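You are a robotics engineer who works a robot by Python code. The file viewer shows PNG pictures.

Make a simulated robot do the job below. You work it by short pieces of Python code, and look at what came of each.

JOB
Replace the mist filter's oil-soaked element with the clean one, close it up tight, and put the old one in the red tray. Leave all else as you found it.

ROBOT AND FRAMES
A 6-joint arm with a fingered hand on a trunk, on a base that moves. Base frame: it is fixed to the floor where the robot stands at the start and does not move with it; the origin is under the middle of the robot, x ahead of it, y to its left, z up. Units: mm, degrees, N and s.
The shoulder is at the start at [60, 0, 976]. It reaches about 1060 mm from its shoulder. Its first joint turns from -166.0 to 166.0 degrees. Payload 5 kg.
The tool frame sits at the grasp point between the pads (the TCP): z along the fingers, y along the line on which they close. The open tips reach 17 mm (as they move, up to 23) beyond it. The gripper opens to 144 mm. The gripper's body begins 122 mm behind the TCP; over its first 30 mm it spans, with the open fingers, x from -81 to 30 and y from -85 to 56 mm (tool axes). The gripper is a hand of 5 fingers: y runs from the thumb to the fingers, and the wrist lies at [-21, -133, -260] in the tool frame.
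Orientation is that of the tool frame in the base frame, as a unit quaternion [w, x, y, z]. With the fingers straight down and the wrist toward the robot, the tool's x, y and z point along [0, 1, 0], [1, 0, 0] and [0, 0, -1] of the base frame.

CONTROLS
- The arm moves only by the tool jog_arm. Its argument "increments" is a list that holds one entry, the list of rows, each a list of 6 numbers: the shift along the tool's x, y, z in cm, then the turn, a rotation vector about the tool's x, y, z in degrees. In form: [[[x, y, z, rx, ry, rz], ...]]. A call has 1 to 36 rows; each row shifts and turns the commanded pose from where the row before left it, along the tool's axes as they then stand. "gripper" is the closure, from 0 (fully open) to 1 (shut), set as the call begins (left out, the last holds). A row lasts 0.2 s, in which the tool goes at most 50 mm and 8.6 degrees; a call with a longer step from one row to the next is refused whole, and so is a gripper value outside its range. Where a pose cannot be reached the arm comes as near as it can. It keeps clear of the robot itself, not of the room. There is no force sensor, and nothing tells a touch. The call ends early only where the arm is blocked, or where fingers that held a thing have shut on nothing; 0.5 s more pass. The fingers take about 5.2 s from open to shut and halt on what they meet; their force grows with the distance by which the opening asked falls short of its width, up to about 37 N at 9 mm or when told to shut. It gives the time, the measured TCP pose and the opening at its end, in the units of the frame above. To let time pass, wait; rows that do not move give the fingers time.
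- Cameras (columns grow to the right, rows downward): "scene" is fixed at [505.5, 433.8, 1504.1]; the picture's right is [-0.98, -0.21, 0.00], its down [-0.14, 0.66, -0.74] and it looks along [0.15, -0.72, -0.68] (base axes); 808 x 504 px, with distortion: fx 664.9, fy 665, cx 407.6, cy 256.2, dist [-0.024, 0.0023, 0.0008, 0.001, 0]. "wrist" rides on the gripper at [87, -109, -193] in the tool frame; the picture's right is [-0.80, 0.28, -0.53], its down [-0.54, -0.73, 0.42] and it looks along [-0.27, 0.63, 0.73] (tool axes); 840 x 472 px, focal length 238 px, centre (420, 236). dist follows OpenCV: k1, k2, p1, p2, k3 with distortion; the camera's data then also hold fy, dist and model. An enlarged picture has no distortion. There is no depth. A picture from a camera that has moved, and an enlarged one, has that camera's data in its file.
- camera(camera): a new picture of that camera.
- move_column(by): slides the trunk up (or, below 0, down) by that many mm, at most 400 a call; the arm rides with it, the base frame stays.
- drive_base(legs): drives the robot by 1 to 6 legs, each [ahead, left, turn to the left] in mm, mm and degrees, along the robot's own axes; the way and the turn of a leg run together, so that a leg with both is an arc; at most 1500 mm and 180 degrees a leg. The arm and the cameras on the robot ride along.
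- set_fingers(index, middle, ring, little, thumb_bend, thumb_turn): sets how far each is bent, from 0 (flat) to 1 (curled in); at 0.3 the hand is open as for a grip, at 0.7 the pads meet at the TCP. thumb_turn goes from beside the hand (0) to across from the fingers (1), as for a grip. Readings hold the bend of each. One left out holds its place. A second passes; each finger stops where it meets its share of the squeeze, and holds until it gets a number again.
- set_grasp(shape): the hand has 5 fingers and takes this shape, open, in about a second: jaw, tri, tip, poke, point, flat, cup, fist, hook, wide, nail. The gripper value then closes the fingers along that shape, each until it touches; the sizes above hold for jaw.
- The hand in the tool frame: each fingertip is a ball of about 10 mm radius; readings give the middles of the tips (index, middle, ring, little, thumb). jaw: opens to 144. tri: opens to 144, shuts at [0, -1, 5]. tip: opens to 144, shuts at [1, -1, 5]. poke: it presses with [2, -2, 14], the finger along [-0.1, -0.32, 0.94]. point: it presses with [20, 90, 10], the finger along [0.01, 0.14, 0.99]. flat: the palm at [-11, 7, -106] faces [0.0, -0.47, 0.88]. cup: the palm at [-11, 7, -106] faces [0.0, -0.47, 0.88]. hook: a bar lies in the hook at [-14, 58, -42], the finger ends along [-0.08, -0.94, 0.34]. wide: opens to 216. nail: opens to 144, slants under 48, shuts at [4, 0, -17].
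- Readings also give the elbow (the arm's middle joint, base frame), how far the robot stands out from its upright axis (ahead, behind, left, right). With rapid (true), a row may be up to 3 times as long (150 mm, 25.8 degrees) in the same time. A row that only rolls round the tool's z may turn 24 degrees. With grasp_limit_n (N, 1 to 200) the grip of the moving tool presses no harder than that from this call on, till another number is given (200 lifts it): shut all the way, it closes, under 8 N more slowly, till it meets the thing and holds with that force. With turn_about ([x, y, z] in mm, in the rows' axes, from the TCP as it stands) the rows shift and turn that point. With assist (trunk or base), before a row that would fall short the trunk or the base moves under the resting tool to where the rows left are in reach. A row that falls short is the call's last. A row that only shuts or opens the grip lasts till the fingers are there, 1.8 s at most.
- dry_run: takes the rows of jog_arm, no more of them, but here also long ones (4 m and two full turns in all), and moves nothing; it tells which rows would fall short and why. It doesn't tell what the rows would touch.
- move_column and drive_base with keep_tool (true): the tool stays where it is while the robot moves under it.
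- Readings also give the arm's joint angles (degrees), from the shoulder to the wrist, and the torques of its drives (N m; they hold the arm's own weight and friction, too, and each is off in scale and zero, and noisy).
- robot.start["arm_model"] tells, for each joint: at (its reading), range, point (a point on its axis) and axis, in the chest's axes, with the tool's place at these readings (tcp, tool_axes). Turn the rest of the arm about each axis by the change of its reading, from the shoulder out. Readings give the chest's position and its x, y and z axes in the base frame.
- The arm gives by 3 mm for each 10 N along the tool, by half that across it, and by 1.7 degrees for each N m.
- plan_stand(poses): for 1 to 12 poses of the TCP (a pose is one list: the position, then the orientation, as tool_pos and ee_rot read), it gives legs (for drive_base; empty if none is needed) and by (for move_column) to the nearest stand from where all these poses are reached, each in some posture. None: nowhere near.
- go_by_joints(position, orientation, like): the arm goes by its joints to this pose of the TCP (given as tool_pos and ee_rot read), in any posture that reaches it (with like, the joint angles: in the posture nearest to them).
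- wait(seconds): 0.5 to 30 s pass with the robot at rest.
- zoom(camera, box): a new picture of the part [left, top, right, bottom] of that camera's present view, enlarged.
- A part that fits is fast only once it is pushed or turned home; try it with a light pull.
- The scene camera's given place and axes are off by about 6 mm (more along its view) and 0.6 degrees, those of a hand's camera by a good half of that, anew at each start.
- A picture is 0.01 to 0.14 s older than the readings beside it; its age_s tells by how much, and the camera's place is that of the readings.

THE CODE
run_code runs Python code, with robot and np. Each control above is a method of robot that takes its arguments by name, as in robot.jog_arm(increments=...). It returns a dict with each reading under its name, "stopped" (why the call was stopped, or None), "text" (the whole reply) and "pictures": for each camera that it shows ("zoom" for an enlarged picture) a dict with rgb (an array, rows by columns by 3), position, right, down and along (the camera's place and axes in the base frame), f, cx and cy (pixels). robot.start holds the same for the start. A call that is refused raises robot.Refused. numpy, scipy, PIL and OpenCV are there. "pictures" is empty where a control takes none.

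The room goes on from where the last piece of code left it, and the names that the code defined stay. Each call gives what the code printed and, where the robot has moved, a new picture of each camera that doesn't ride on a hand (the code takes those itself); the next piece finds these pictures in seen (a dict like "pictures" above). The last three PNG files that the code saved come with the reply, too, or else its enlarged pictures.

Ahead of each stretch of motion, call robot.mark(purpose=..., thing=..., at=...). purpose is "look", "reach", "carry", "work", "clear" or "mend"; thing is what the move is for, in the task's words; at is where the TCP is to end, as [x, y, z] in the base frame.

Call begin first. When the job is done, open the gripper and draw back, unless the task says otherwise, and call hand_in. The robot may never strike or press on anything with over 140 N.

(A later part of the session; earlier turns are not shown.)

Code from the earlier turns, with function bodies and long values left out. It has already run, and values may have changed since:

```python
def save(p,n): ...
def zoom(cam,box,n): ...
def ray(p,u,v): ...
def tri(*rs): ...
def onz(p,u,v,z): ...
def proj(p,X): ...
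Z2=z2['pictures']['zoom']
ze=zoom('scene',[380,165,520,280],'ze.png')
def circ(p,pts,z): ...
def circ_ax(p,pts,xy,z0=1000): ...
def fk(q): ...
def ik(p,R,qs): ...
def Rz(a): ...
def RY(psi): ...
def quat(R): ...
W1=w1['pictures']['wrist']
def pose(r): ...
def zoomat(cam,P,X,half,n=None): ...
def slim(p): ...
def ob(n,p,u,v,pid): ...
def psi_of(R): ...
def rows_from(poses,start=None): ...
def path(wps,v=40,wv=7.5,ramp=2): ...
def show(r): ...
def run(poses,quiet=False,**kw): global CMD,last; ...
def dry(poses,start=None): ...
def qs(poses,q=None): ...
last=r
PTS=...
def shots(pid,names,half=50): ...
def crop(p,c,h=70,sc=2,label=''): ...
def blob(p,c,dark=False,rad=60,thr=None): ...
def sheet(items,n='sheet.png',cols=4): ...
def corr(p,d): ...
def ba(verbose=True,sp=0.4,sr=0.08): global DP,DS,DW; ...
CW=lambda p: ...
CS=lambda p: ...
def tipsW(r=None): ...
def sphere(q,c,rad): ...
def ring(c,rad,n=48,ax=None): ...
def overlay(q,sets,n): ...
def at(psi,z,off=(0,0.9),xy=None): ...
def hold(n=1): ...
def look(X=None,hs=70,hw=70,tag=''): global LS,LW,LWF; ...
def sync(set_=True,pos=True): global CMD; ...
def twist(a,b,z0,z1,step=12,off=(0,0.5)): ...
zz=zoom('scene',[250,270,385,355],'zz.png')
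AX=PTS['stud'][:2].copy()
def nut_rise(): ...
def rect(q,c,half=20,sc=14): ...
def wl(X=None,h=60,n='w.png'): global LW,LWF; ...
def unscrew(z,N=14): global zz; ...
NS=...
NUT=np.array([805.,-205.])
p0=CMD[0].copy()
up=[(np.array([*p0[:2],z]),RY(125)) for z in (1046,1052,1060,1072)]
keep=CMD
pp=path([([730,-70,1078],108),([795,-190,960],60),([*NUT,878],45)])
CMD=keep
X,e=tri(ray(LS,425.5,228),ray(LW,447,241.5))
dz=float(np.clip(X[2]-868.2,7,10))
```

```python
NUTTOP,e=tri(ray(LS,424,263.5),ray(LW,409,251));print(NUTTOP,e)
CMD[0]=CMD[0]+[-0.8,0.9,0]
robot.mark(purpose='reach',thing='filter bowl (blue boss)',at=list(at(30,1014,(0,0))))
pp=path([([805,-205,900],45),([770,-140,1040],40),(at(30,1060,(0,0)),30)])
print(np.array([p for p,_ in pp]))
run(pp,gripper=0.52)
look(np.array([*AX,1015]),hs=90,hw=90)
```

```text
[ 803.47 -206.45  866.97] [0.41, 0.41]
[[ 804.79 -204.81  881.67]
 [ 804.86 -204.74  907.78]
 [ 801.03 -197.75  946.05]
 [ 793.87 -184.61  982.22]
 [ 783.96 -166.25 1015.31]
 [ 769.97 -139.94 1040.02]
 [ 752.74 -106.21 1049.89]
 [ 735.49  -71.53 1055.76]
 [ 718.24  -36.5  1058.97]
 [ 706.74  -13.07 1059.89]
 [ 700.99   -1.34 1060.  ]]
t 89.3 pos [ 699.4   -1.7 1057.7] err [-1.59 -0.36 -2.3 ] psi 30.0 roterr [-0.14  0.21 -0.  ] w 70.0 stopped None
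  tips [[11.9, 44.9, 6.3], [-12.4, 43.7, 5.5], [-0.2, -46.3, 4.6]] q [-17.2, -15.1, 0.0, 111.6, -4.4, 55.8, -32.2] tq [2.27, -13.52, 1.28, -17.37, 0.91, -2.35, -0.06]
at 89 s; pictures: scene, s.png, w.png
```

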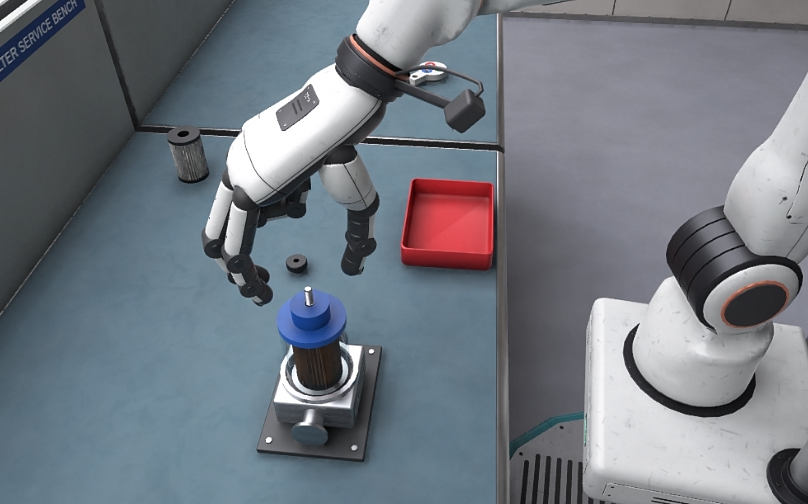

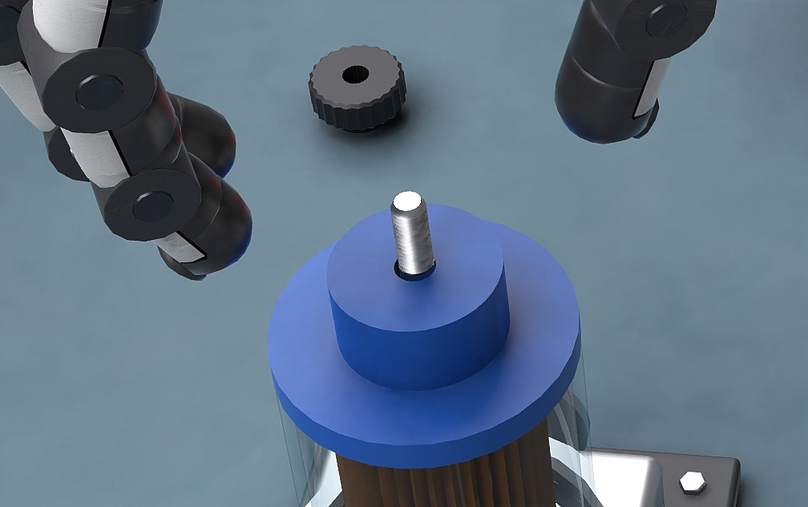

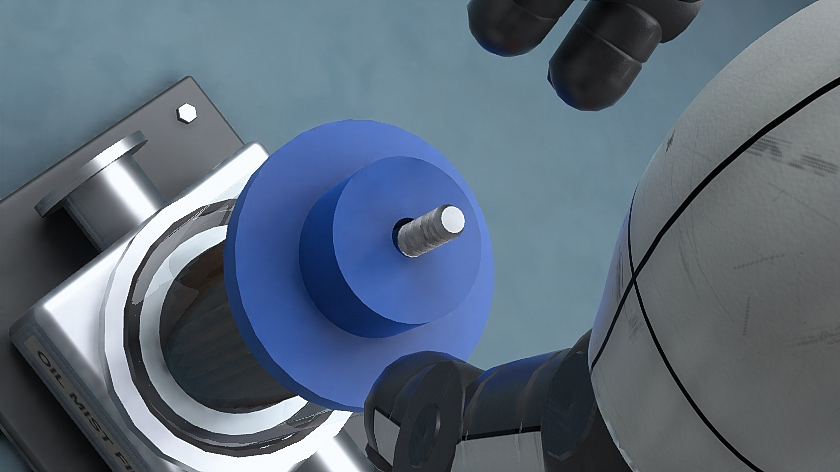

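```python
print(onz(LW,452.5,219.5,PTS['stud'][2]))
CMD[0]=CMD[0]+[-1.0,-0.3,-0.7]
run(path([(at(30,1014,(0,0)),30)],v=20,ramp=1),gripper=0.6)
run(hold(),gripper=1,grasp_limit_n=20)
look(np.array([*AX,1005]),hs=90,hw=90)
```

```text
[ 698.03   -0.82 1035.53]
t 90.6 pos [ 701.4   -1.  1014.6] err [0.41 0.34 0.6 ] psi 30.0 roterr [-0.14  0.21 -0.  ] w 55.3 stopped None
  tips [[11.8, 38.2, 5.2], [-11.5, 39.2, 6.4], [0.8, -39.9, 4.7]] q [-17.2, -14.3, 0.0, 117.0, -0.9, 48.6, -32.0] tq [1.66, -14.84, 1.36, -17.24, 0.68, -2.5, -0.02]
t 92.5 pos [ 701.9   -0.2 1014.1] err [0.91 1.14 0.1 ] psi 30.0 roterr [-0.14  0.21 -0.  ] w 30.5 stopped None
  tips [[13.0, 23.8, 5.7], [-13.4, 23.1, 4.7], [-0.4, -27.9, 4.0]] q [-17.1, -14.2, 0.0, 117.1, -0.8, 48.4, -32.1] tq [1.86, -14.07, 1.24, -17.72, 0.8, -2.54, -0.02]
at 92 s; pictures: scene, s.png, w.png
```

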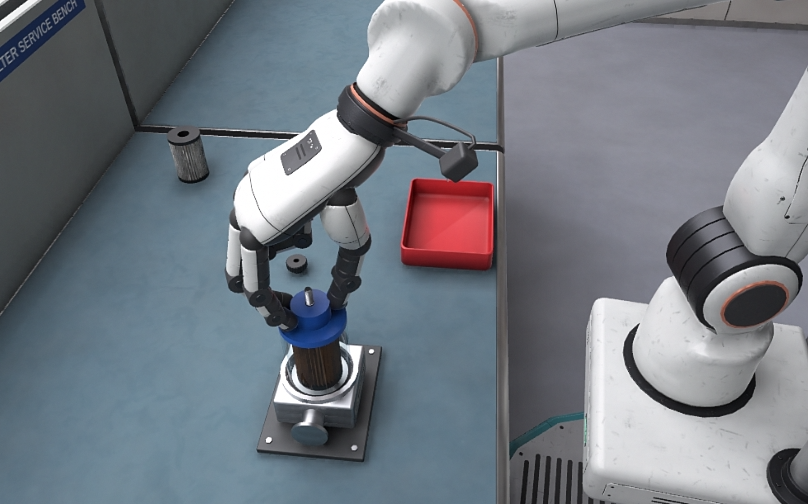

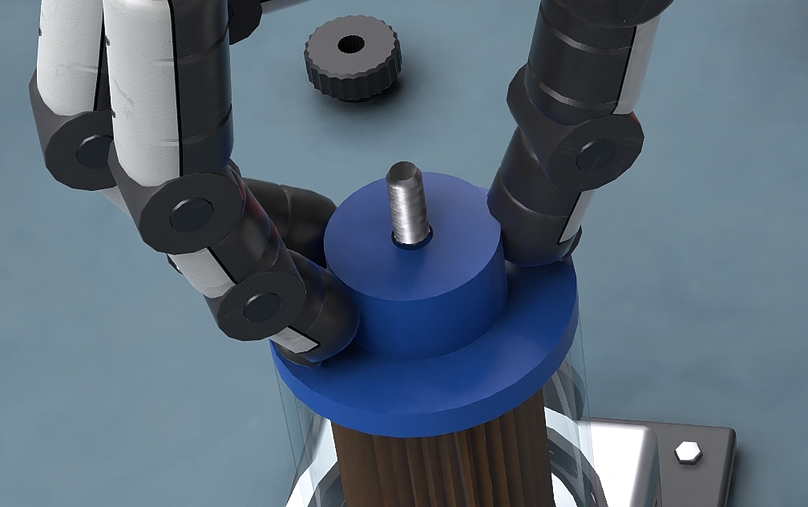

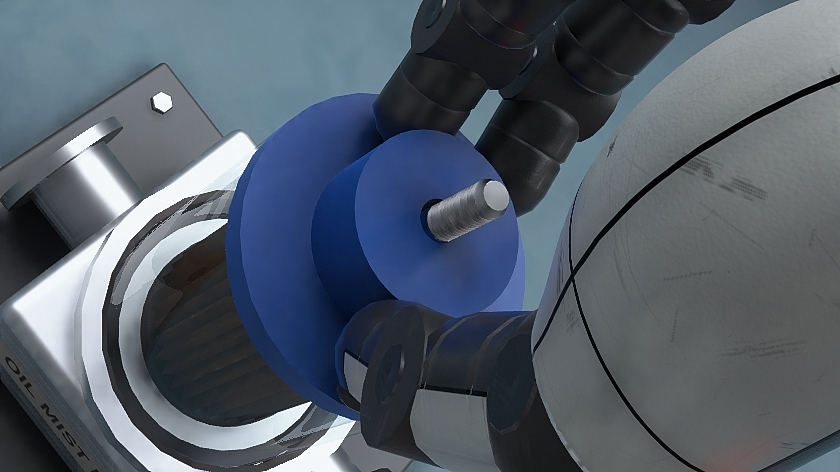

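```python
print(onz(LW,495.5,195.5,PTS['stud'][2]))
BOWLGRIP=(LS,LW,dict(last),CMD[0].copy())
BOWL=np.array([880.,-40.])
robot.mark(purpose='carry',thing='filter bowl',at=[*BOWL,965])
p0=CMD[0].copy()
run([(p0+[0,0,h],RY(30)) for h in (2,6,13,23,35,50,70,92,115,135,149,156)])
look(np.array([*AX,1040]),hs=200,hw=120)
```

```text
[ 700.15   -0.71 1035.53]
t 95.3 pos [ 701.6    0.5 1170.5] err [0.61 1.84 0.5 ] psi 30.0 roterr [-0.14  0.21 -0.  ] w 29.2 stopped None
  tips [[13.0, 23.8, 5.7], [-12.2, 21.7, 5.0], [-0.4, -27.9, 4.0]] q [-17.3, -12.7, 0.0, 93.8, -12.0, 74.2, -35.0] tq [1.89, -15.36, 1.38, -17.3, 0.97, -2.55, -0.06]
at 95 s; pictures: scene, s.png, w.png
```

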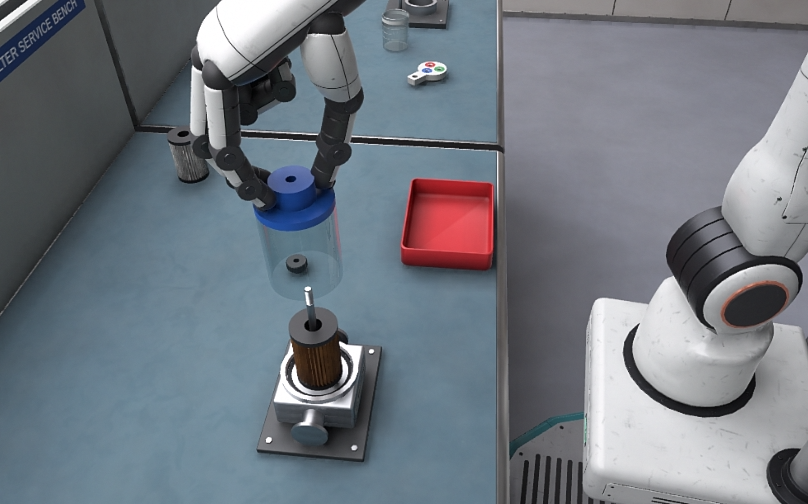

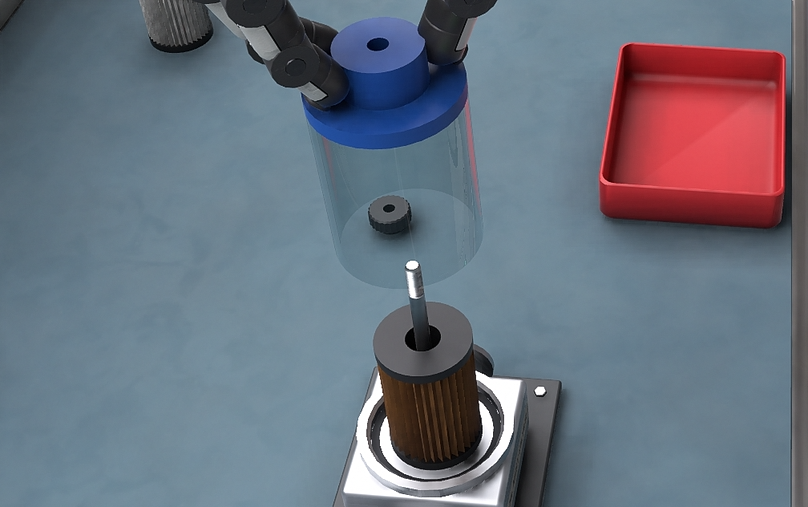

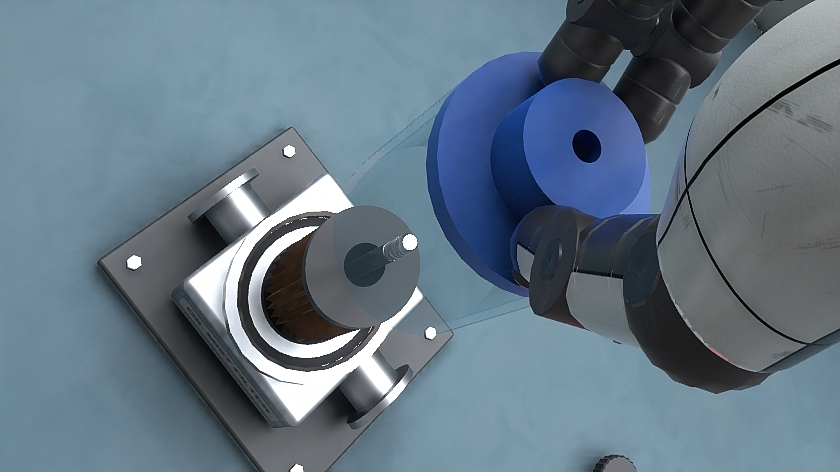

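```python
BT,e=tri(ray(LS,378,44),ray(LW,587,146));print('boss top',BT,e)
print('stud',tri(ray(LS,412.5,265),ray(LW,410,242)))
print('rim',circ_ax(LS,[(336,252),(350,272),(380,286),(430,286),(465,268),(483,235),(440,191),(400,189)],BT[:2],1058))
print('old top',circ_ax(LS,[(374,340),(385,365),(423,376),(460,362),(472,335),(455,309),(395,310)],AX,980))
BOWLUP=(LS,LW,dict(last))
REF_TOP=CS(zoom('scene',[250,280,385,365],'reftop.png'));REF_BOT=CS(zoom('scene',[250,330,385,415],'refbot.png'))
overlay(LS,[ring(BT,20),ring(BT-[0,0,20],36),ring(BT-[0,0,114],35)],'o.png')
```

```text
boss top [ 700.43    0.52 1170.46] [0.94, 0.94]
stud (array([ 699.74,   -1.33, 1034.91]), [1.21, 1.21])
rim (array([1056.79,   35.25]), np.float64(1.16))
old top (array([980.89,  25.76]), np.float64(0.66))
at 95 s; pictures: reftop.png, refbot.png, o.png
```

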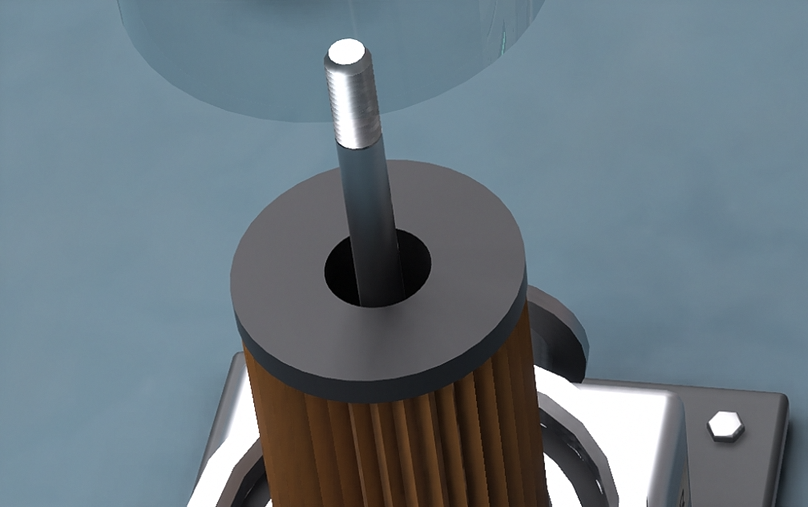

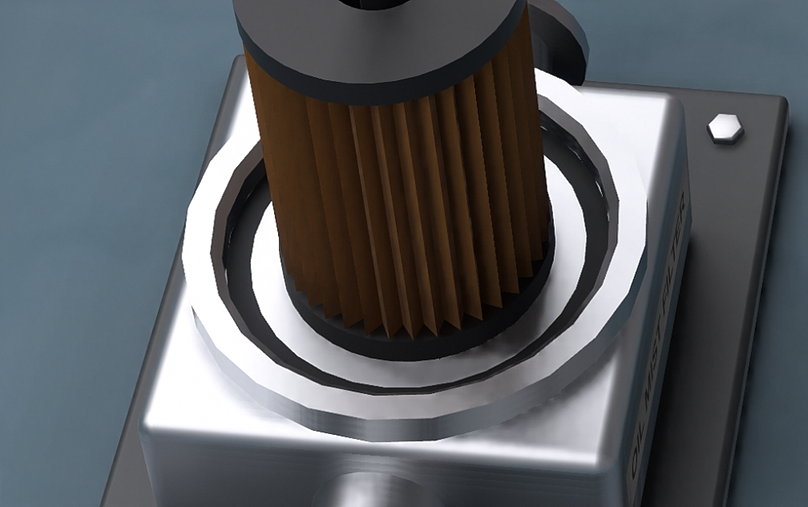

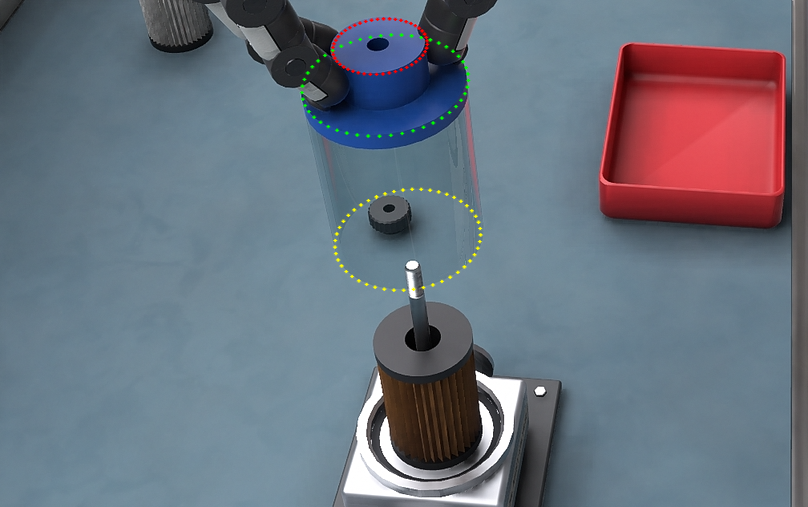

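```python
pp=path([([800,-22,1160],27),([872,-38,1060],24),([*BOWL,975],24)],ramp=2)+[(np.array([*BOWL,z]),RY(24)) for z in (969,965.5,964)]
print(np.array([p for p,_ in pp]))
run(pp)
look(np.array([*BOWL,900]),hs=130,hw=120)
```

```text
[[ 713.9    -4.   1169.85]
 [ 739.69   -9.32 1168.61]
 [ 778.16  -17.34 1164.23]
 [ 814.89  -25.24 1153.08]
 [ 842.12  -31.24 1125.3 ]
 [ 861.83  -35.65 1091.37]
 [ 873.06  -38.26 1053.69]
 [ 878.12  -39.53 1014.49]
 [ 879.78  -39.94  988.18]
 [ 880.    -40.    975.  ]
 [ 880.    -40.    969.  ]
 [ 880.    -40.    965.5 ]
 [ 880.    -40.    964.  ]]
t 97.9 pos [880.9 -41.1 963.3] err [ 0.9 -1.1 -0.7] psi 23.9 roterr [ 0.06  0.1  -0.08] w 29.2 stopped None
  tips [[13.0, 23.8, 5.7], [-12.2, 21.7, 5.0], [-0.4, -27.9, 4.0]] q [-8.7, 12.8, 0.0, 94.7, 4.0, 43.5, -36.0] tq [1.85, -28.17, 1.24, -16.61, 1.02, -2.45, -0.1]
at 98 s; pictures: scene, s.png, w.png
```

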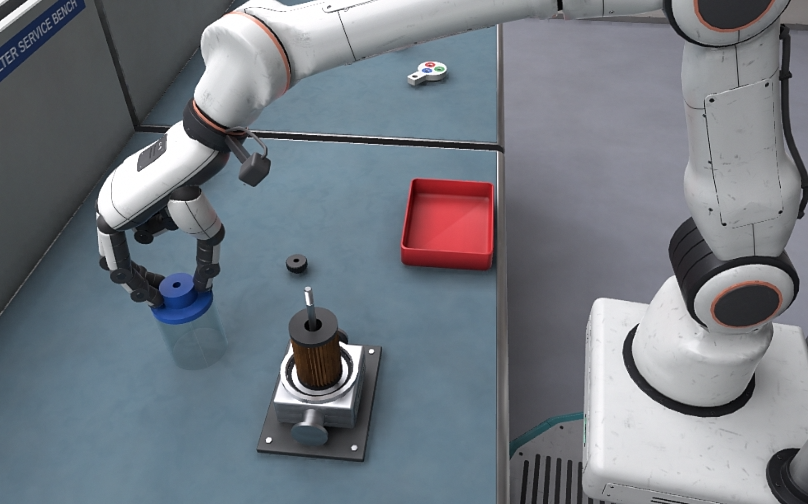

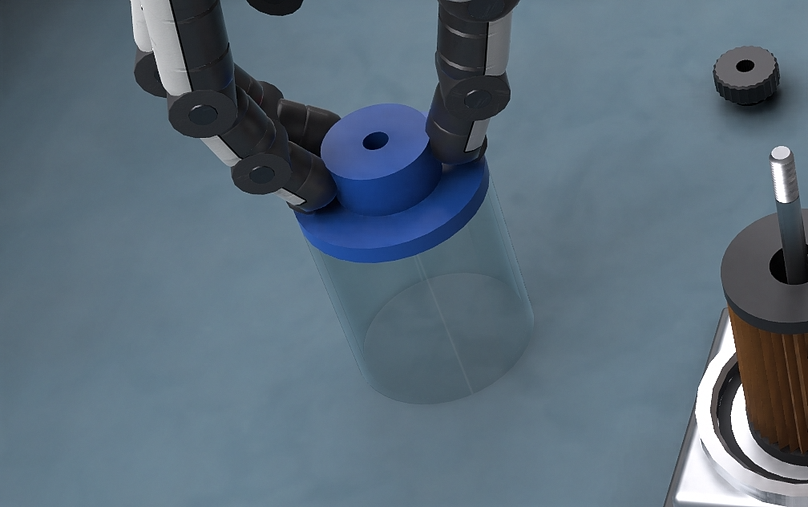

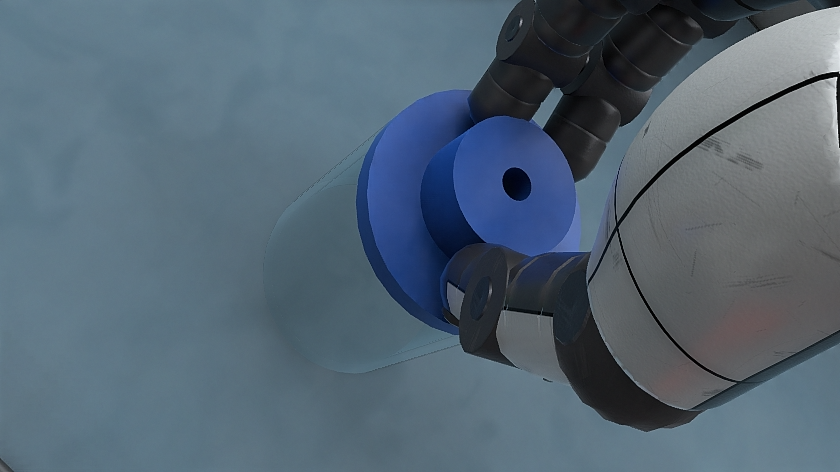

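```python
print(tri(ray(LS,376,140.5),ray(LW,516.5,184)))
robot.mark(purpose='clear',thing='filter bowl',at=[*BOWL,1000])
run(hold(),gripper=0.56)
look(np.array([*BOWL,950]),hs=80,hw=80,tag='b');BOWLREST=(LS,LW,dict(last),CMD[0].copy())
robot.mark(purpose='reach',thing='oil-soaked element',at=list(at(30,974,(0,0))))
pp=path([([875,-39,1000],24),([790,-20,1065],27),(at(30,1060,(0,0)),30),(at(30,1020,(0,0)),30),(at(30,974,(0,0)),30)],v=30)
print(np.array([p for p,_ in pp]))
run(pp,gripper=0.44)
look(np.array([*AX,975]),hs=100,hw=100)
```

```text
(array([877.71, -38.46, 967.54]), [0.75, 0.75])
t 99.6 pos [880.2 -41.2 963.1] err [ 0.2 -1.2 -0.9] psi 23.9 roterr [ 0.06  0.1  -0.08] w 62.7 stopped None
  tips [[12.9, 42.1, 5.9], [-11.9, 41.1, 5.7], [-0.3, -42.5, 4.0]] q [-8.6, 12.7, 0.0, 95.0, 4.1, 43.3, -36.0] tq [1.93, -28.32, 1.3, -16.99, 0.9, -2.44, -0.04]
[[ 879.57  -39.92  973.92]
 [ 876.57  -39.32  993.55]
 [ 864.33  -36.66 1020.26]
 [ 843.78  -32.01 1041.25]
 [ 819.22  -26.47 1057.1 ]
 [ 791.36  -20.3  1064.98]
 [ 762.2   -14.09 1064.67]
 [ 733.04   -7.99 1063.73]
 [ 703.97   -1.96 1061.29]
 [ 700.99   -1.34 1033.62]
 [ 700.99   -1.34 1003.81]
 [ 700.99   -1.34  983.94]
 [ 700.99   -1.34  974.  ]]
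t 102.8 pos [701.8  -0.4 972.9] err [ 0.81  0.94 -1.1 ] psi 29.5 roterr [-0.3   0.17 -0.51] w 79.4 stopped None
  tips [[12.8, 50.0, 6.0], [-11.9, 50.1, 6.0], [-0.3, -52.5, 3.4]] q [-17.4, -13.0, 0.0, 121.7, 1.9, 41.6, -31.0] tq [1.65, -15.25, 1.26, -16.8, 0.66, -2.58, -0.04]
at 103 s; pictures: scene, wb.png, s.png, w.png
```

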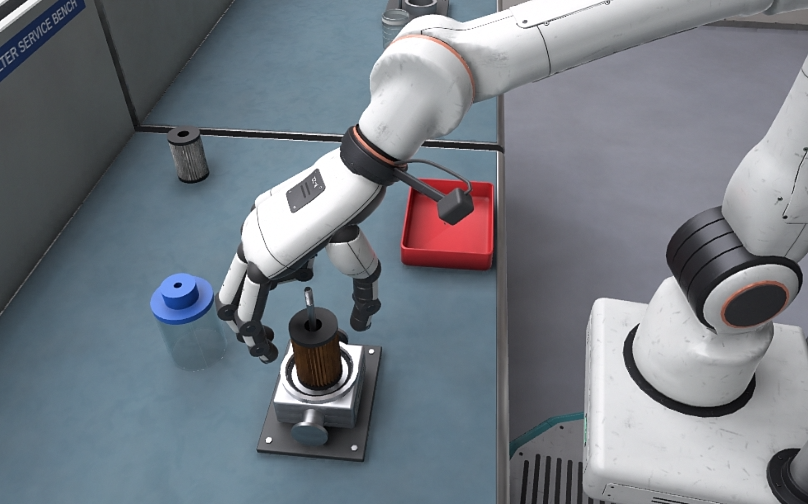

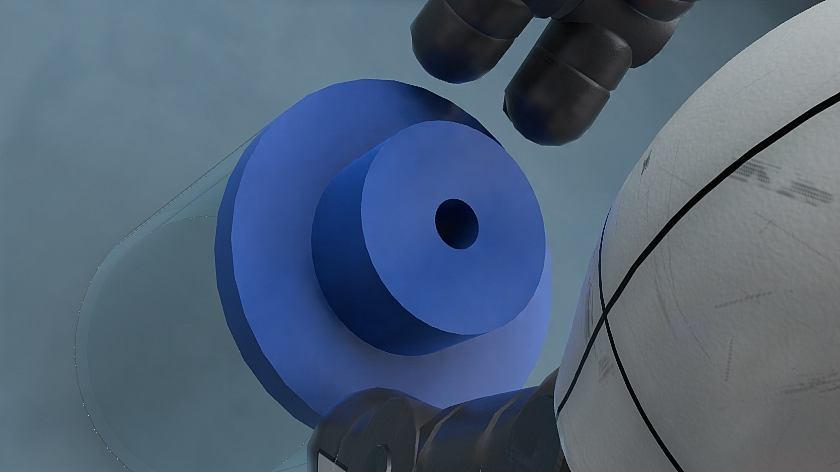

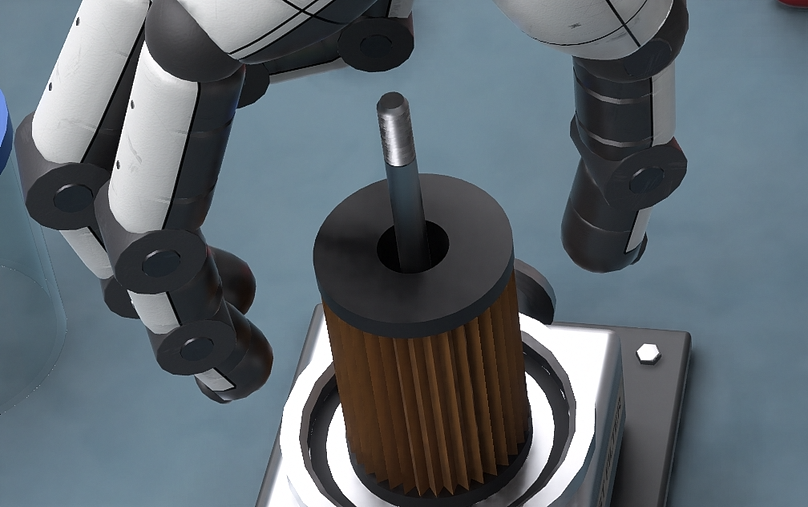

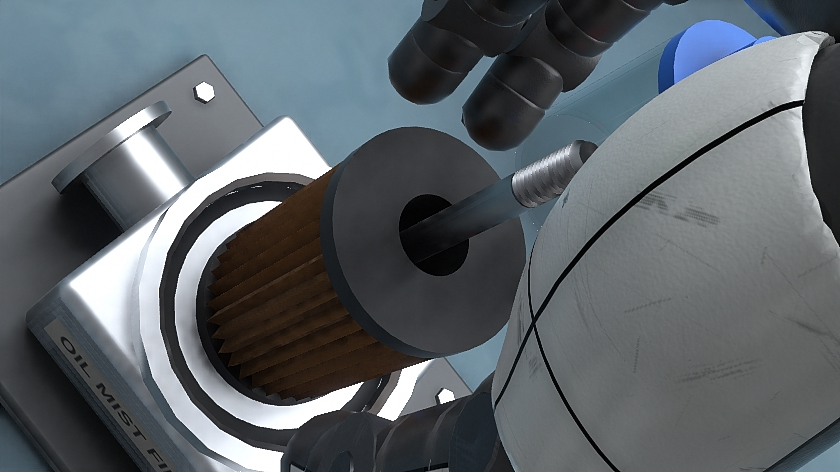

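```python
run(hold(),gripper=1,grasp_limit_n=25)
OLDGRIP=(dict(last),CMD[0].copy())
TRAY=np.array([606.,-332.])
robot.mark(purpose='carry',thing='oil-soaked element',at=[*TRAY,926])
p0=CMD[0].copy()
run([(p0+[0,0,h],RY(30)) for h in (2,5,9,15,23,32)])
look(np.array([*AX,965]),hs=130,hw=120)
```

```text
t 105.1 pos [701.8  -0.3 973.4] err [ 0.81  1.04 -0.6 ] psi 29.5 roterr [-0.3   0.17 -0.51] w 38.7 stopped None
  tips [[14.1, 28.4, 6.6], [-12.6, 28.0, 5.3], [-0.9, -35.3, 4.0]] q [-17.4, -13.1, 0.0, 121.7, 1.9, 41.6, -31.0] tq [1.81, -13.77, 1.3, -16.94, 0.52, -2.32, -0.04]
t 106.7 pos [ 701.3   -0.7 1006. ] err [0.31 0.64 0.  ] psi 29.5 roterr [-0.3   0.17 -0.51] w 38.8 stopped None
  tips [[14.1, 28.4, 6.6], [-12.6, 28.0, 5.3], [0.2, -34.6, 4.4]] q [-17.4, -14.2, 0.0, 118.1, -1.0, 47.0, -30.8] tq [1.64, -14.72, 1.36, -17.45, 0.67, -2.47, -0.03]
at 107 s; pictures: scene, s.png, w.png
```

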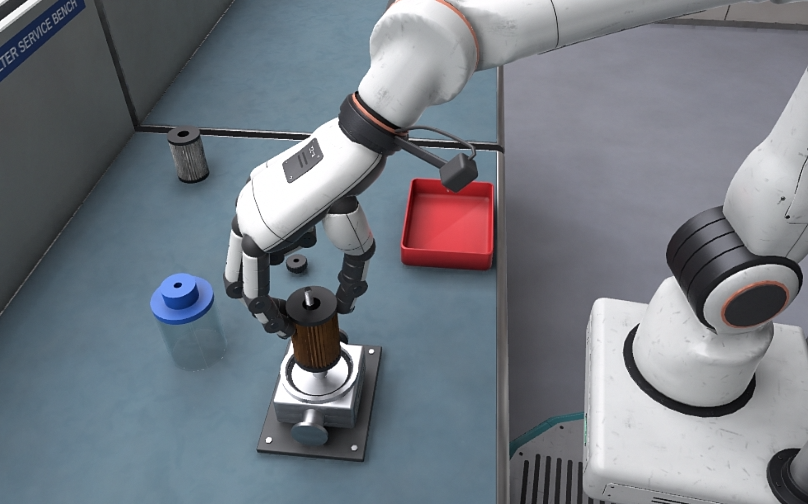

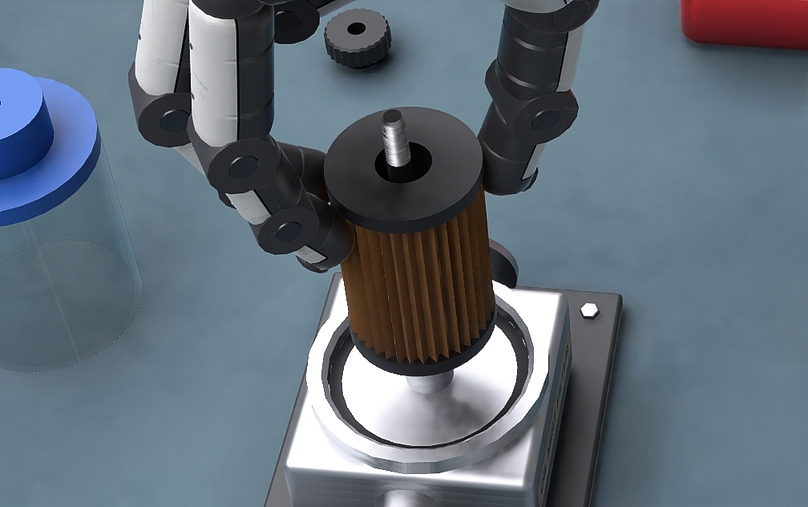

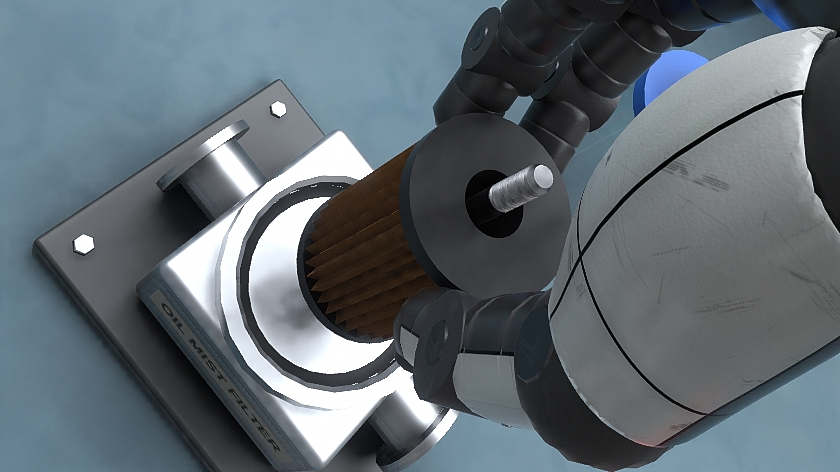

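```python
C=[tri(ray(CS(ze),*a),ray(CW(W1),*b)) for a,b in zip([(235,58),(597,77),(592,395),(185,364)],[(395,292),(370,383),(237,345),(293,249)])]
for c in C:print(c)
TRAY=np.mean([c[0] for c in C],0)[:2];print(TRAY)
assert np.linalg.norm(TRAY-[604,-330])<15
robot.mark(purpose='carry',thing='oil-soaked element',at=[*TRAY,926])
p0=CMD[0].copy()
up=[(np.array([*p0[:2],z]),RY(30)) for z in (1016,1036,1062,1090,1118,1132)]
keep=CMD;CMD=list(up[-1]);pp=path([([670,-110,1135],30),([TRAY[0]+8,TRAY[1]+25,1040],30),([*TRAY,975],30),([*TRAY,936],30)],ramp=1);CMD=keep
print(np.c_[[p for p,_ in pp],qs(pp)])
d=robot.dry_run(increments=[rows_from(up+pp)])['text'];print(d)
assert 'every row' in d
run(up+pp);look(np.array([*TRAY,900]),hs=100,hw=120)
SEAT=CS(zoom('scene',[250,330,385,415],'seat.png'))
```

```text
(array([ 678.94, -407.35,  886.72]), [0.86, 0.86])
(array([ 548.89, -421.73,  886.77]), [0.64, 0.64])
(array([ 532.1 , -256.99,  884.05]), [0.23, 0.23])
(array([ 659.63, -240.45,  887.92]), [0.53, 0.53])
[ 604.89 -331.63]
[[ 695.83  -19.53 1133.24  -14.46  -15.66  101.91   -7.85   68.41  -37.09    0.  ]
 [ 685.47  -55.95 1134.61   -8.81  -18.41  104.01   -5.     70.69  -44.1     0.  ]
 [ 675.06  -92.39 1134.99   -2.58  -20.62  105.73   -2.23   73.43  -51.65    0.  ]
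 [ 664.61 -128.78 1133.91    4.12  -22.24  107.13    0.36   76.52  -59.64    0.  ]
 [ 654.36 -164.53 1126.82   11.04  -23.31  108.93    2.97   79.13  -67.81    0.  ]
 [ 644.44 -199.08 1114.9    17.87  -23.77  110.95    5.39   81.28  -75.92    0.  ]
 [ 634.9  -232.18 1099.14   24.37  -23.6   113.03    7.53   82.92  -83.74    0.  ]
 [ 625.82 -263.45 1079.78   30.33  -22.82  115.15    9.43   83.88  -91.09    0.  ]
 [ 617.37 -291.97 1056.37   35.53  -21.51  117.41   11.26   83.89  -97.76    0.  ]
 [ 610.25 -314.97 1027.28   39.54  -19.88  120.17   13.36   82.37 -103.36    0.  ]
 [ 605.65 -329.28  992.62   41.94  -18.11  123.61   16.07   79.01 -107.56    0.  ]
 [ 604.89 -331.63  954.95   42.33  -16.46  127.61   19.57   73.87 -110.03    0.  ]
 [ 604.89 -331.63  936.     42.33  -15.45  129.51   21.52   71.15 -111.27    0.  ]]
every row is in reach
fingertips at the last pose, as now bent (base frame): [[622.0, -305.0, 930.0], [635.0, -329.0, 931.0], [616.0, -366.0, 1029.0], [624.0, -381.0, 1036.0], [574.0, -349.0, 932.0]]
t 111.4 pos [ 603.4 -331.7  933.9] err [-1.49 -0.07 -2.1 ] psi 29.5 roterr [-0.14  0.21 -0.51] w 38.8 stopped None
  tips [[14.1, 28.4, 6.6], [-12.6, 28.0, 5.3], [0.2, -34.6, 4.4]] q [42.1, -15.7, 0.0, 129.8, 21.5, 70.6, -110.6] tq [1.36, -10.84, 1.36, -15.53, 2.94, 1.06, -0.04]
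at 111 s; pictures: scene, s.png, w.png, seat.png
```

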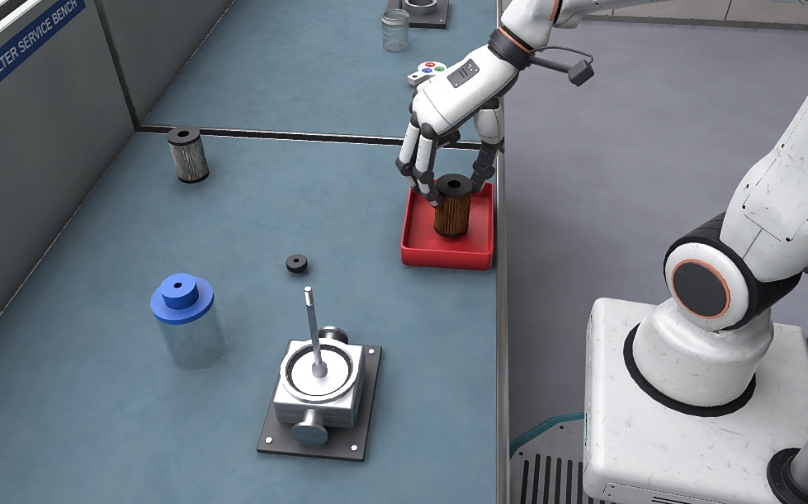

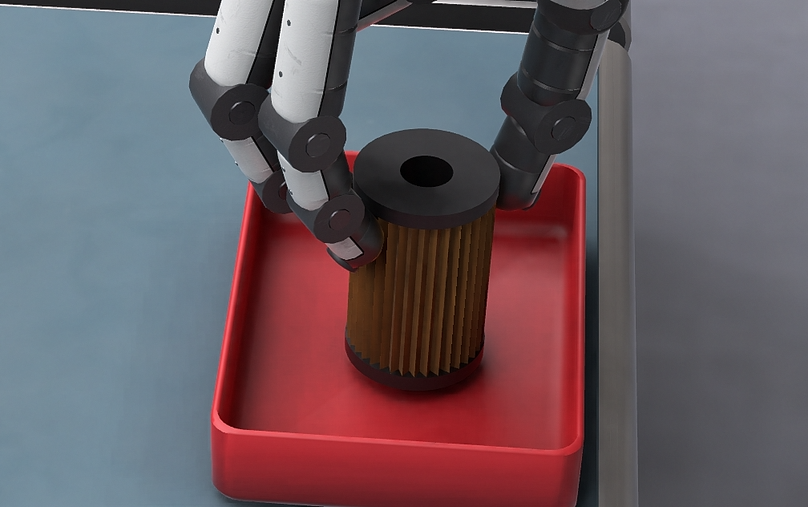

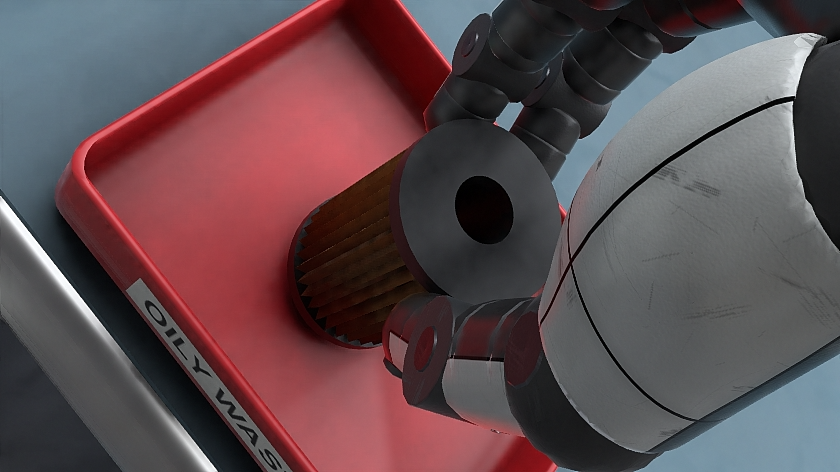

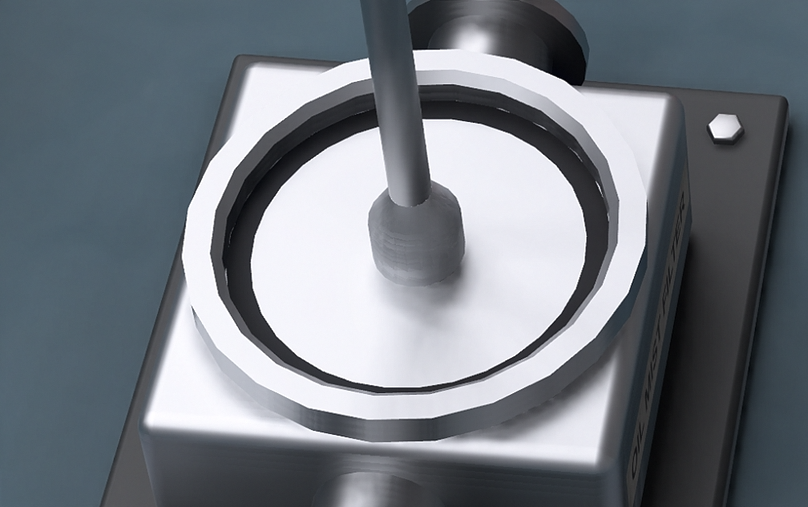

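```python
print(tri(ray(LS,426.5,171),ray(LW,484.5,209.5)))
run([(CMD[0]-[0,0,h],CMD[1]) for h in (4,7,8.3)])
robot.mark(purpose='clear',thing='oil-soaked element',at=[*TRAY,975])
run(hold(),gripper=0.44)
CL=PTS['clean'][:2].copy()
robot.mark(purpose='reach',thing='clean element',at=[*CL,924])
pp=path([([TRAY[0]+3,TRAY[1],968],29),([700,-345,1000],20),([CL[0]-50,CL[1]+6,990],-12),([*CL,962],-15)])
print(np.c_[[p for p,_ in pp],qs(pp)])
d=robot.dry_run(increments=[rows_from(pp+[(np.array([*CL,924]),RY(-15))])])['text'];print(d)
assert 'every row' in d
run(pp);look(np.array([*CL,925]),hs=80,hw=120)
```

```text
(array([ 601.21, -332.53,  940.51]), [0.17, 0.17])
t 112.1 pos [ 604.  -330.4  927.6] err [-0.89  1.23 -0.1 ] psi 29.5 roterr [-0.14  0.21 -0.51] w 39.1 stopped None
  tips [[14.1, 28.4, 6.6], [-12.6, 28.0, 5.3], [0.2, -34.6, 4.4]] q [42.0, -15.3, 0.0, 130.3, 22.2, 69.7, -111.0] tq [1.5, -11.47, 1.26, -14.86, 2.78, 1.18, -0.04]
t 114.0 pos [ 603.9 -332.1  927.2] err [-0.99 -0.47 -0.5 ] psi 29.5 roterr [-0.14  0.21 -0.51] w 81.7 stopped None
  tips [[12.6, 50.2, 6.0], [-12.8, 49.8, 5.1], [0.6, -51.9, 5.4]] q [42.1, -15.3, 0.0, 130.5, 22.3, 69.6, -111.2] tq [1.87, -11.27, 1.22, -14.81, 2.96, 1.09, -0.03]
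[[ 605.16 -331.63  940.62   42.29  -15.73  129.07   21.07   71.69 -110.77    0.  ]
 [ 607.55 -331.63  966.35   41.97  -17.    126.42   18.74   74.57 -108.01    0.  ]
 [ 637.27 -335.71  988.35   38.97  -14.82  121.43   18.     72.65 -100.14    0.  ]
 [ 674.44 -341.29  997.69   35.71  -10.9   116.58   17.91   68.77  -92.34    0.  ]
 [ 712.71 -346.76  999.99   32.65   -6.61  112.12   17.64   64.25  -84.41    0.  ]
 [ 751.13 -352.04  999.79   29.79   -2.22  107.64   16.62   59.78  -75.89    0.  ]
 [ 789.56 -357.24  999.32   27.16    2.29  102.75   14.5    55.96  -66.82    0.  ]
 [ 828.   -362.36  998.56   24.75    7.02   97.34   11.23   53.02  -57.36    0.  ]
 [ 866.44 -367.41  997.47   22.56   12.04   91.28    6.93   51.18  -47.8     0.  ]
 [ 904.87 -372.4   995.99   20.61   17.44   84.41    1.91   50.64  -38.61    0.  ]
 [ 943.29 -377.31  994.04   18.92   23.34   76.48   -3.4    51.54  -30.4     0.  ]
 [ 981.69 -382.15  991.51   17.48   29.94   67.13   -8.52   53.98  -23.85    0.  ]
 [1018.99 -386.75  983.87   16.36   37.4    56.6   -12.79   57.32  -19.45    0.  ]
 [1040.26 -389.29  969.43   15.82   42.23   50.76  -14.56   58.45  -17.42    0.  ]
 [1050.77 -390.53  962.     15.57   44.85   47.45  -15.44   59.27  -16.63    0.  ]]
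every row is in reach
fingertips at the last pose, as now bent (base frame): [[1102.0, -394.0, 918.0], [1095.0, -418.0, 919.0], [1031.0, -425.0, 1002.0], [1025.0, -440.0, 1012.0], [1000.0, -379.0, 919.0]]
t 117.7 pos [1050.7 -392.7  961.1] err [-0.07 -2.17 -0.9 ] psi -15.0 roterr [-0.14  0.18  0.05] w 81.8 stopped None
  tips [[12.6, 50.2, 6.0], [-12.8, 49.8, 5.1], [0.6, -51.9, 5.4]] q [15.6, 44.9, 0.0, 47.3, -15.4, 59.4, -16.9] tq [2.01, -42.2, 1.14, -17.54, 0.2, -2.84, -0.02]
at 118 s; pictures: scene, s.png, w.png
```

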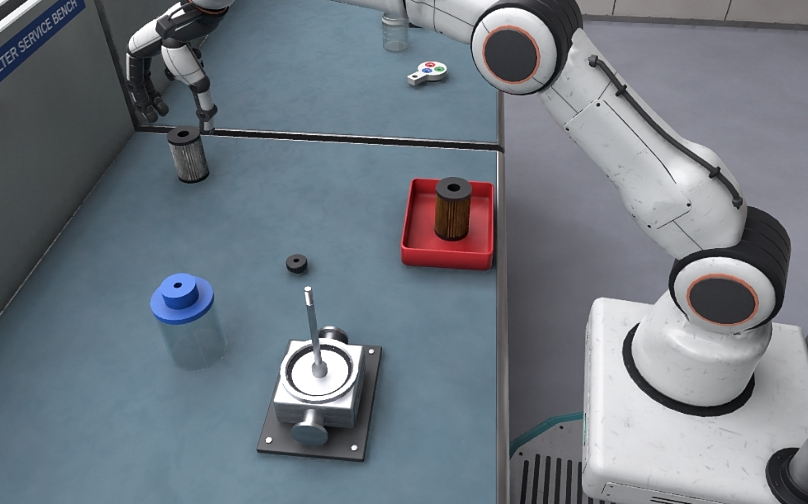

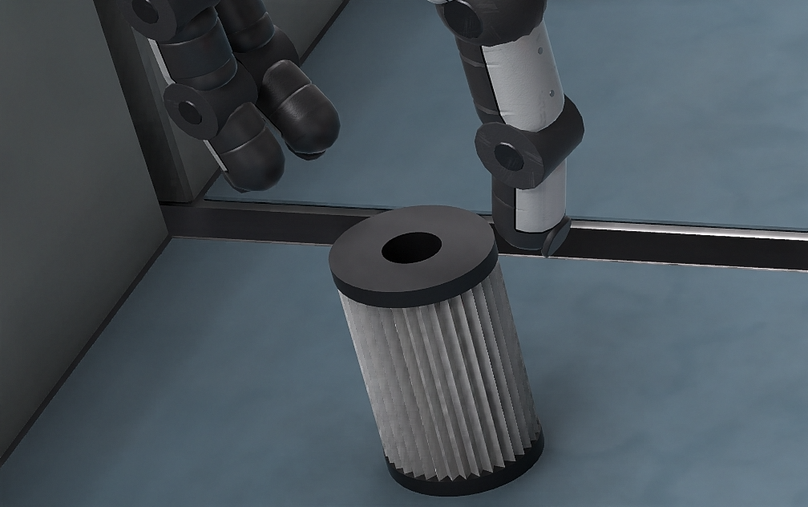

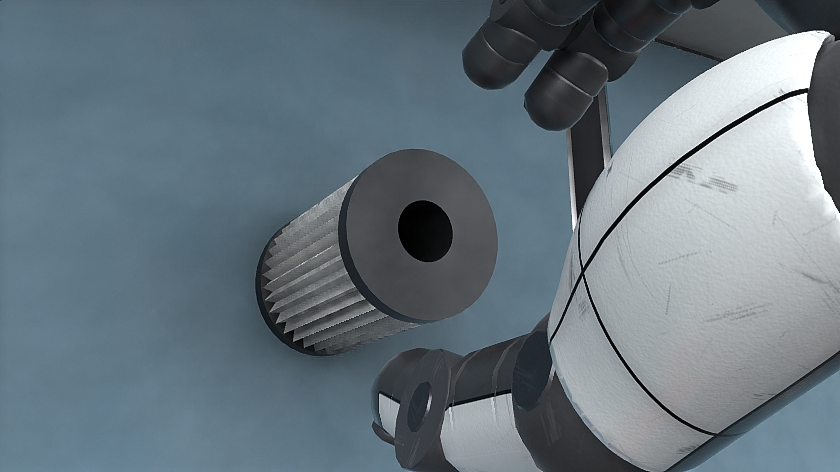

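```python
X,e=tri(ray(LS,411.5,247.5),ray(LW,425.5,231));print(X,e,onz(LW,425.5,231,931))
CL=(X[:2]+onz(LW,425.5,231,931)[:2])/2
assert np.linalg.norm(CL-PTS['clean'][:2])<6
tgt=at(-15,924,(0,-1.5),CL)+[0,1.5,0.3]
run(path([(tgt,-15)],v=18,ramp=1),gripper=0.5)
run(hold(),gripper=1,grasp_limit_n=25)
look(np.array([*CL,915]),hs=80,hw=120)
```

```text
[1049.94 -388.79  932.07] [0.25, 0.25] [1050.56 -389.2   931.  ]
t 119.6 pos [1050.6 -390.9  923.6] err [-1.1  -3.01 -0.7 ] psi -15.0 roterr [-0.23  0.11  0.05] w 71.4 stopped None
  tips [[11.1, 46.6, 6.1], [-13.0, 46.5, 6.1], [0.4, -46.1, 3.7]] q [15.3, 44.3, 0.0, 53.4, -13.6, 52.7, -14.6] tq [1.72, -41.51, 1.29, -17.77, 0.01, -2.74, -0.06]
t 121.5 pos [1050.9 -391.3  923.5] err [-0.8  -3.41 -0.8 ] psi -15.0 roterr [-0.23  0.11  0.05] w 42.9 stopped None
  tips [[11.9, 29.8, 5.6], [-14.1, 30.0, 5.1], [-0.9, -33.7, 4.1]] q [15.4, 44.4, 0.0, 53.2, -13.6, 52.8, -14.7] tq [2.06, -42.09, 1.15, -17.54, 0.0, -2.9, -0.05]
at 121 s; pictures: scene, s.png, w.png
```

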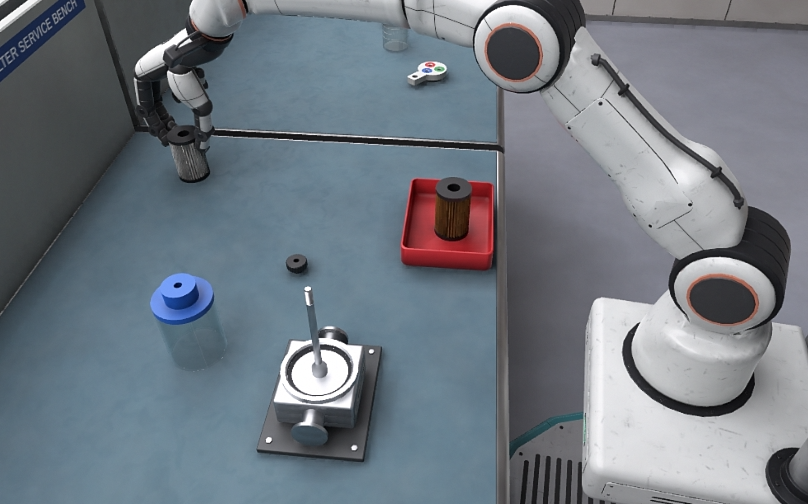

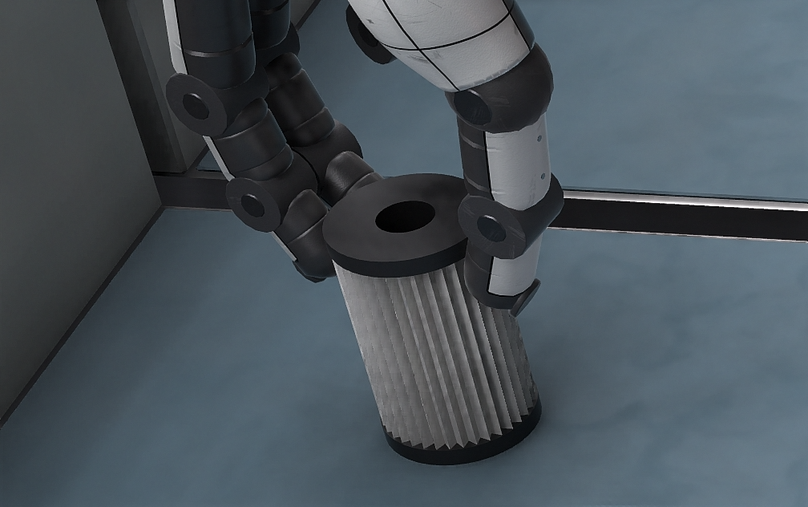

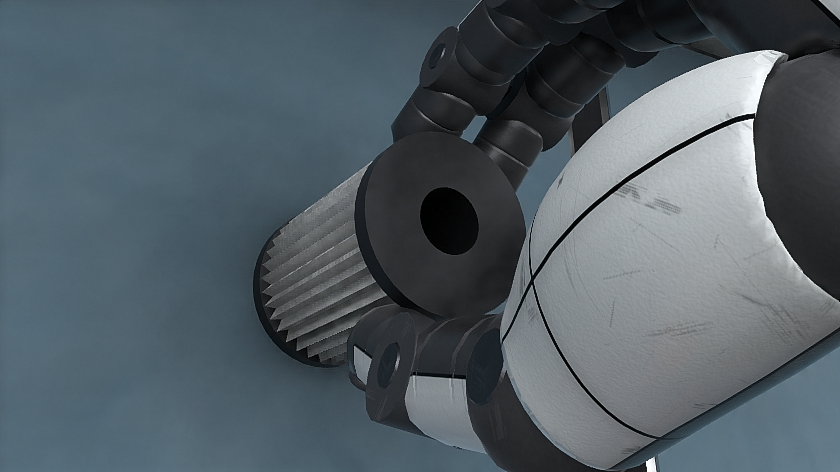

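```python
robot.mark(purpose='carry',thing='clean element',at=list(at(30,973,(0,-1))))
pp=path([([1040,-383,975],-14),([900,-240,1095],3),([745,-55,1128],24),(at(30,1121,(0,-1)),30)])
print(np.c_[[p for p,_ in pp],qs(pp)])
d=robot.dry_run(increments=[rows_from(pp)])['text'];print(d)
assert 'every row' in d
run(pp);look(np.array([*AX,1080]),hs=120,hw=110)
```

```text
[[1049.71 -387.55  936.76   15.39   44.25   51.96  -14.05   54.59  -15.19    0.  ]
 [1044.48 -385.22  961.34   15.4    42.92   50.75  -14.6    57.63  -16.69    0.  ]
 [1029.78 -376.25  994.77   15.28   39.34   51.96  -14.5    60.52  -19.21    0.  ]
 [1009.68 -358.28 1021.26   14.67   34.37   56.17  -13.56   61.51  -21.6     0.  ]
 [ 987.76 -336.07 1042.67   13.75   29.24   61.06  -12.41   61.93  -23.86    0.  ]
 [ 964.94 -311.68 1060.52   12.6    24.27   65.9   -11.28   62.27  -26.03    0.  ]
 [ 941.53 -285.97 1075.54   11.24   19.5    70.52  -10.24   62.65  -28.1     0.  ]
 [ 917.56 -259.39 1087.92    9.69   14.94   74.93   -9.3    63.06  -30.03    0.  ]
 [ 892.96 -232.22 1097.43    7.93   10.53   79.26   -8.41   63.4   -31.82    0.  ]
 [ 868.48 -204.45 1105.47    5.91    6.41   83.16   -7.74   63.88  -33.38    0.  ]
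 [ 844.33 -176.14 1112.58    3.61    2.61   86.6    -7.33   64.52  -34.63    0.  ]
 [ 820.38 -147.42 1118.61    1.     -0.91   89.65   -7.15   65.21  -35.53    0.  ]
 [ 796.53 -118.38 1123.35   -1.94   -4.15   92.41   -7.18   65.86  -36.03    0.  ]
 [ 772.7   -89.11 1126.57   -5.22   -7.12   94.96   -7.39   66.36  -36.12    0.  ]
 [ 748.84  -59.73 1127.97   -8.84   -9.8    97.36   -7.74   66.63  -35.75    0.  ]
 [ 725.13  -30.28 1126.15  -12.82  -12.19   99.83   -8.12   66.38  -34.87    0.  ]
 [ 709.58  -10.65 1122.89  -15.64  -13.58  101.54   -8.38   65.86  -33.99    0.  ]
 [ 701.85   -0.84 1121.    -17.11  -14.21  102.36   -8.52   65.55  -33.48    0.  ]]
every row is in reach
fingertips at the last pose, as now bent (base frame): [[723.0, 24.0, 1115.0], [735.0, 2.0, 1115.0], [711.0, -37.0, 1206.0], [719.0, -50.0, 1214.0], [673.0, -18.0, 1116.0]]
t 126.2 pos [ 704.2   -1.4 1121.7] err [ 2.35 -0.56  0.7 ] psi 29.7 roterr [ 0.3  -0.17 -0.26] w 42.5 stopped None
  tips [[11.9, 29.8, 5.6], [-14.1, 30.0, 5.1], [-0.9, -33.7, 4.1]] q [-17.0, -14.1, 0.0, 102.0, -8.2, 65.5, -33.6] tq [2.29, -14.25, 1.16, -17.6, 0.99, -2.36, -0.09]
at 126 s; pictures: scene, s.png, w.png
```

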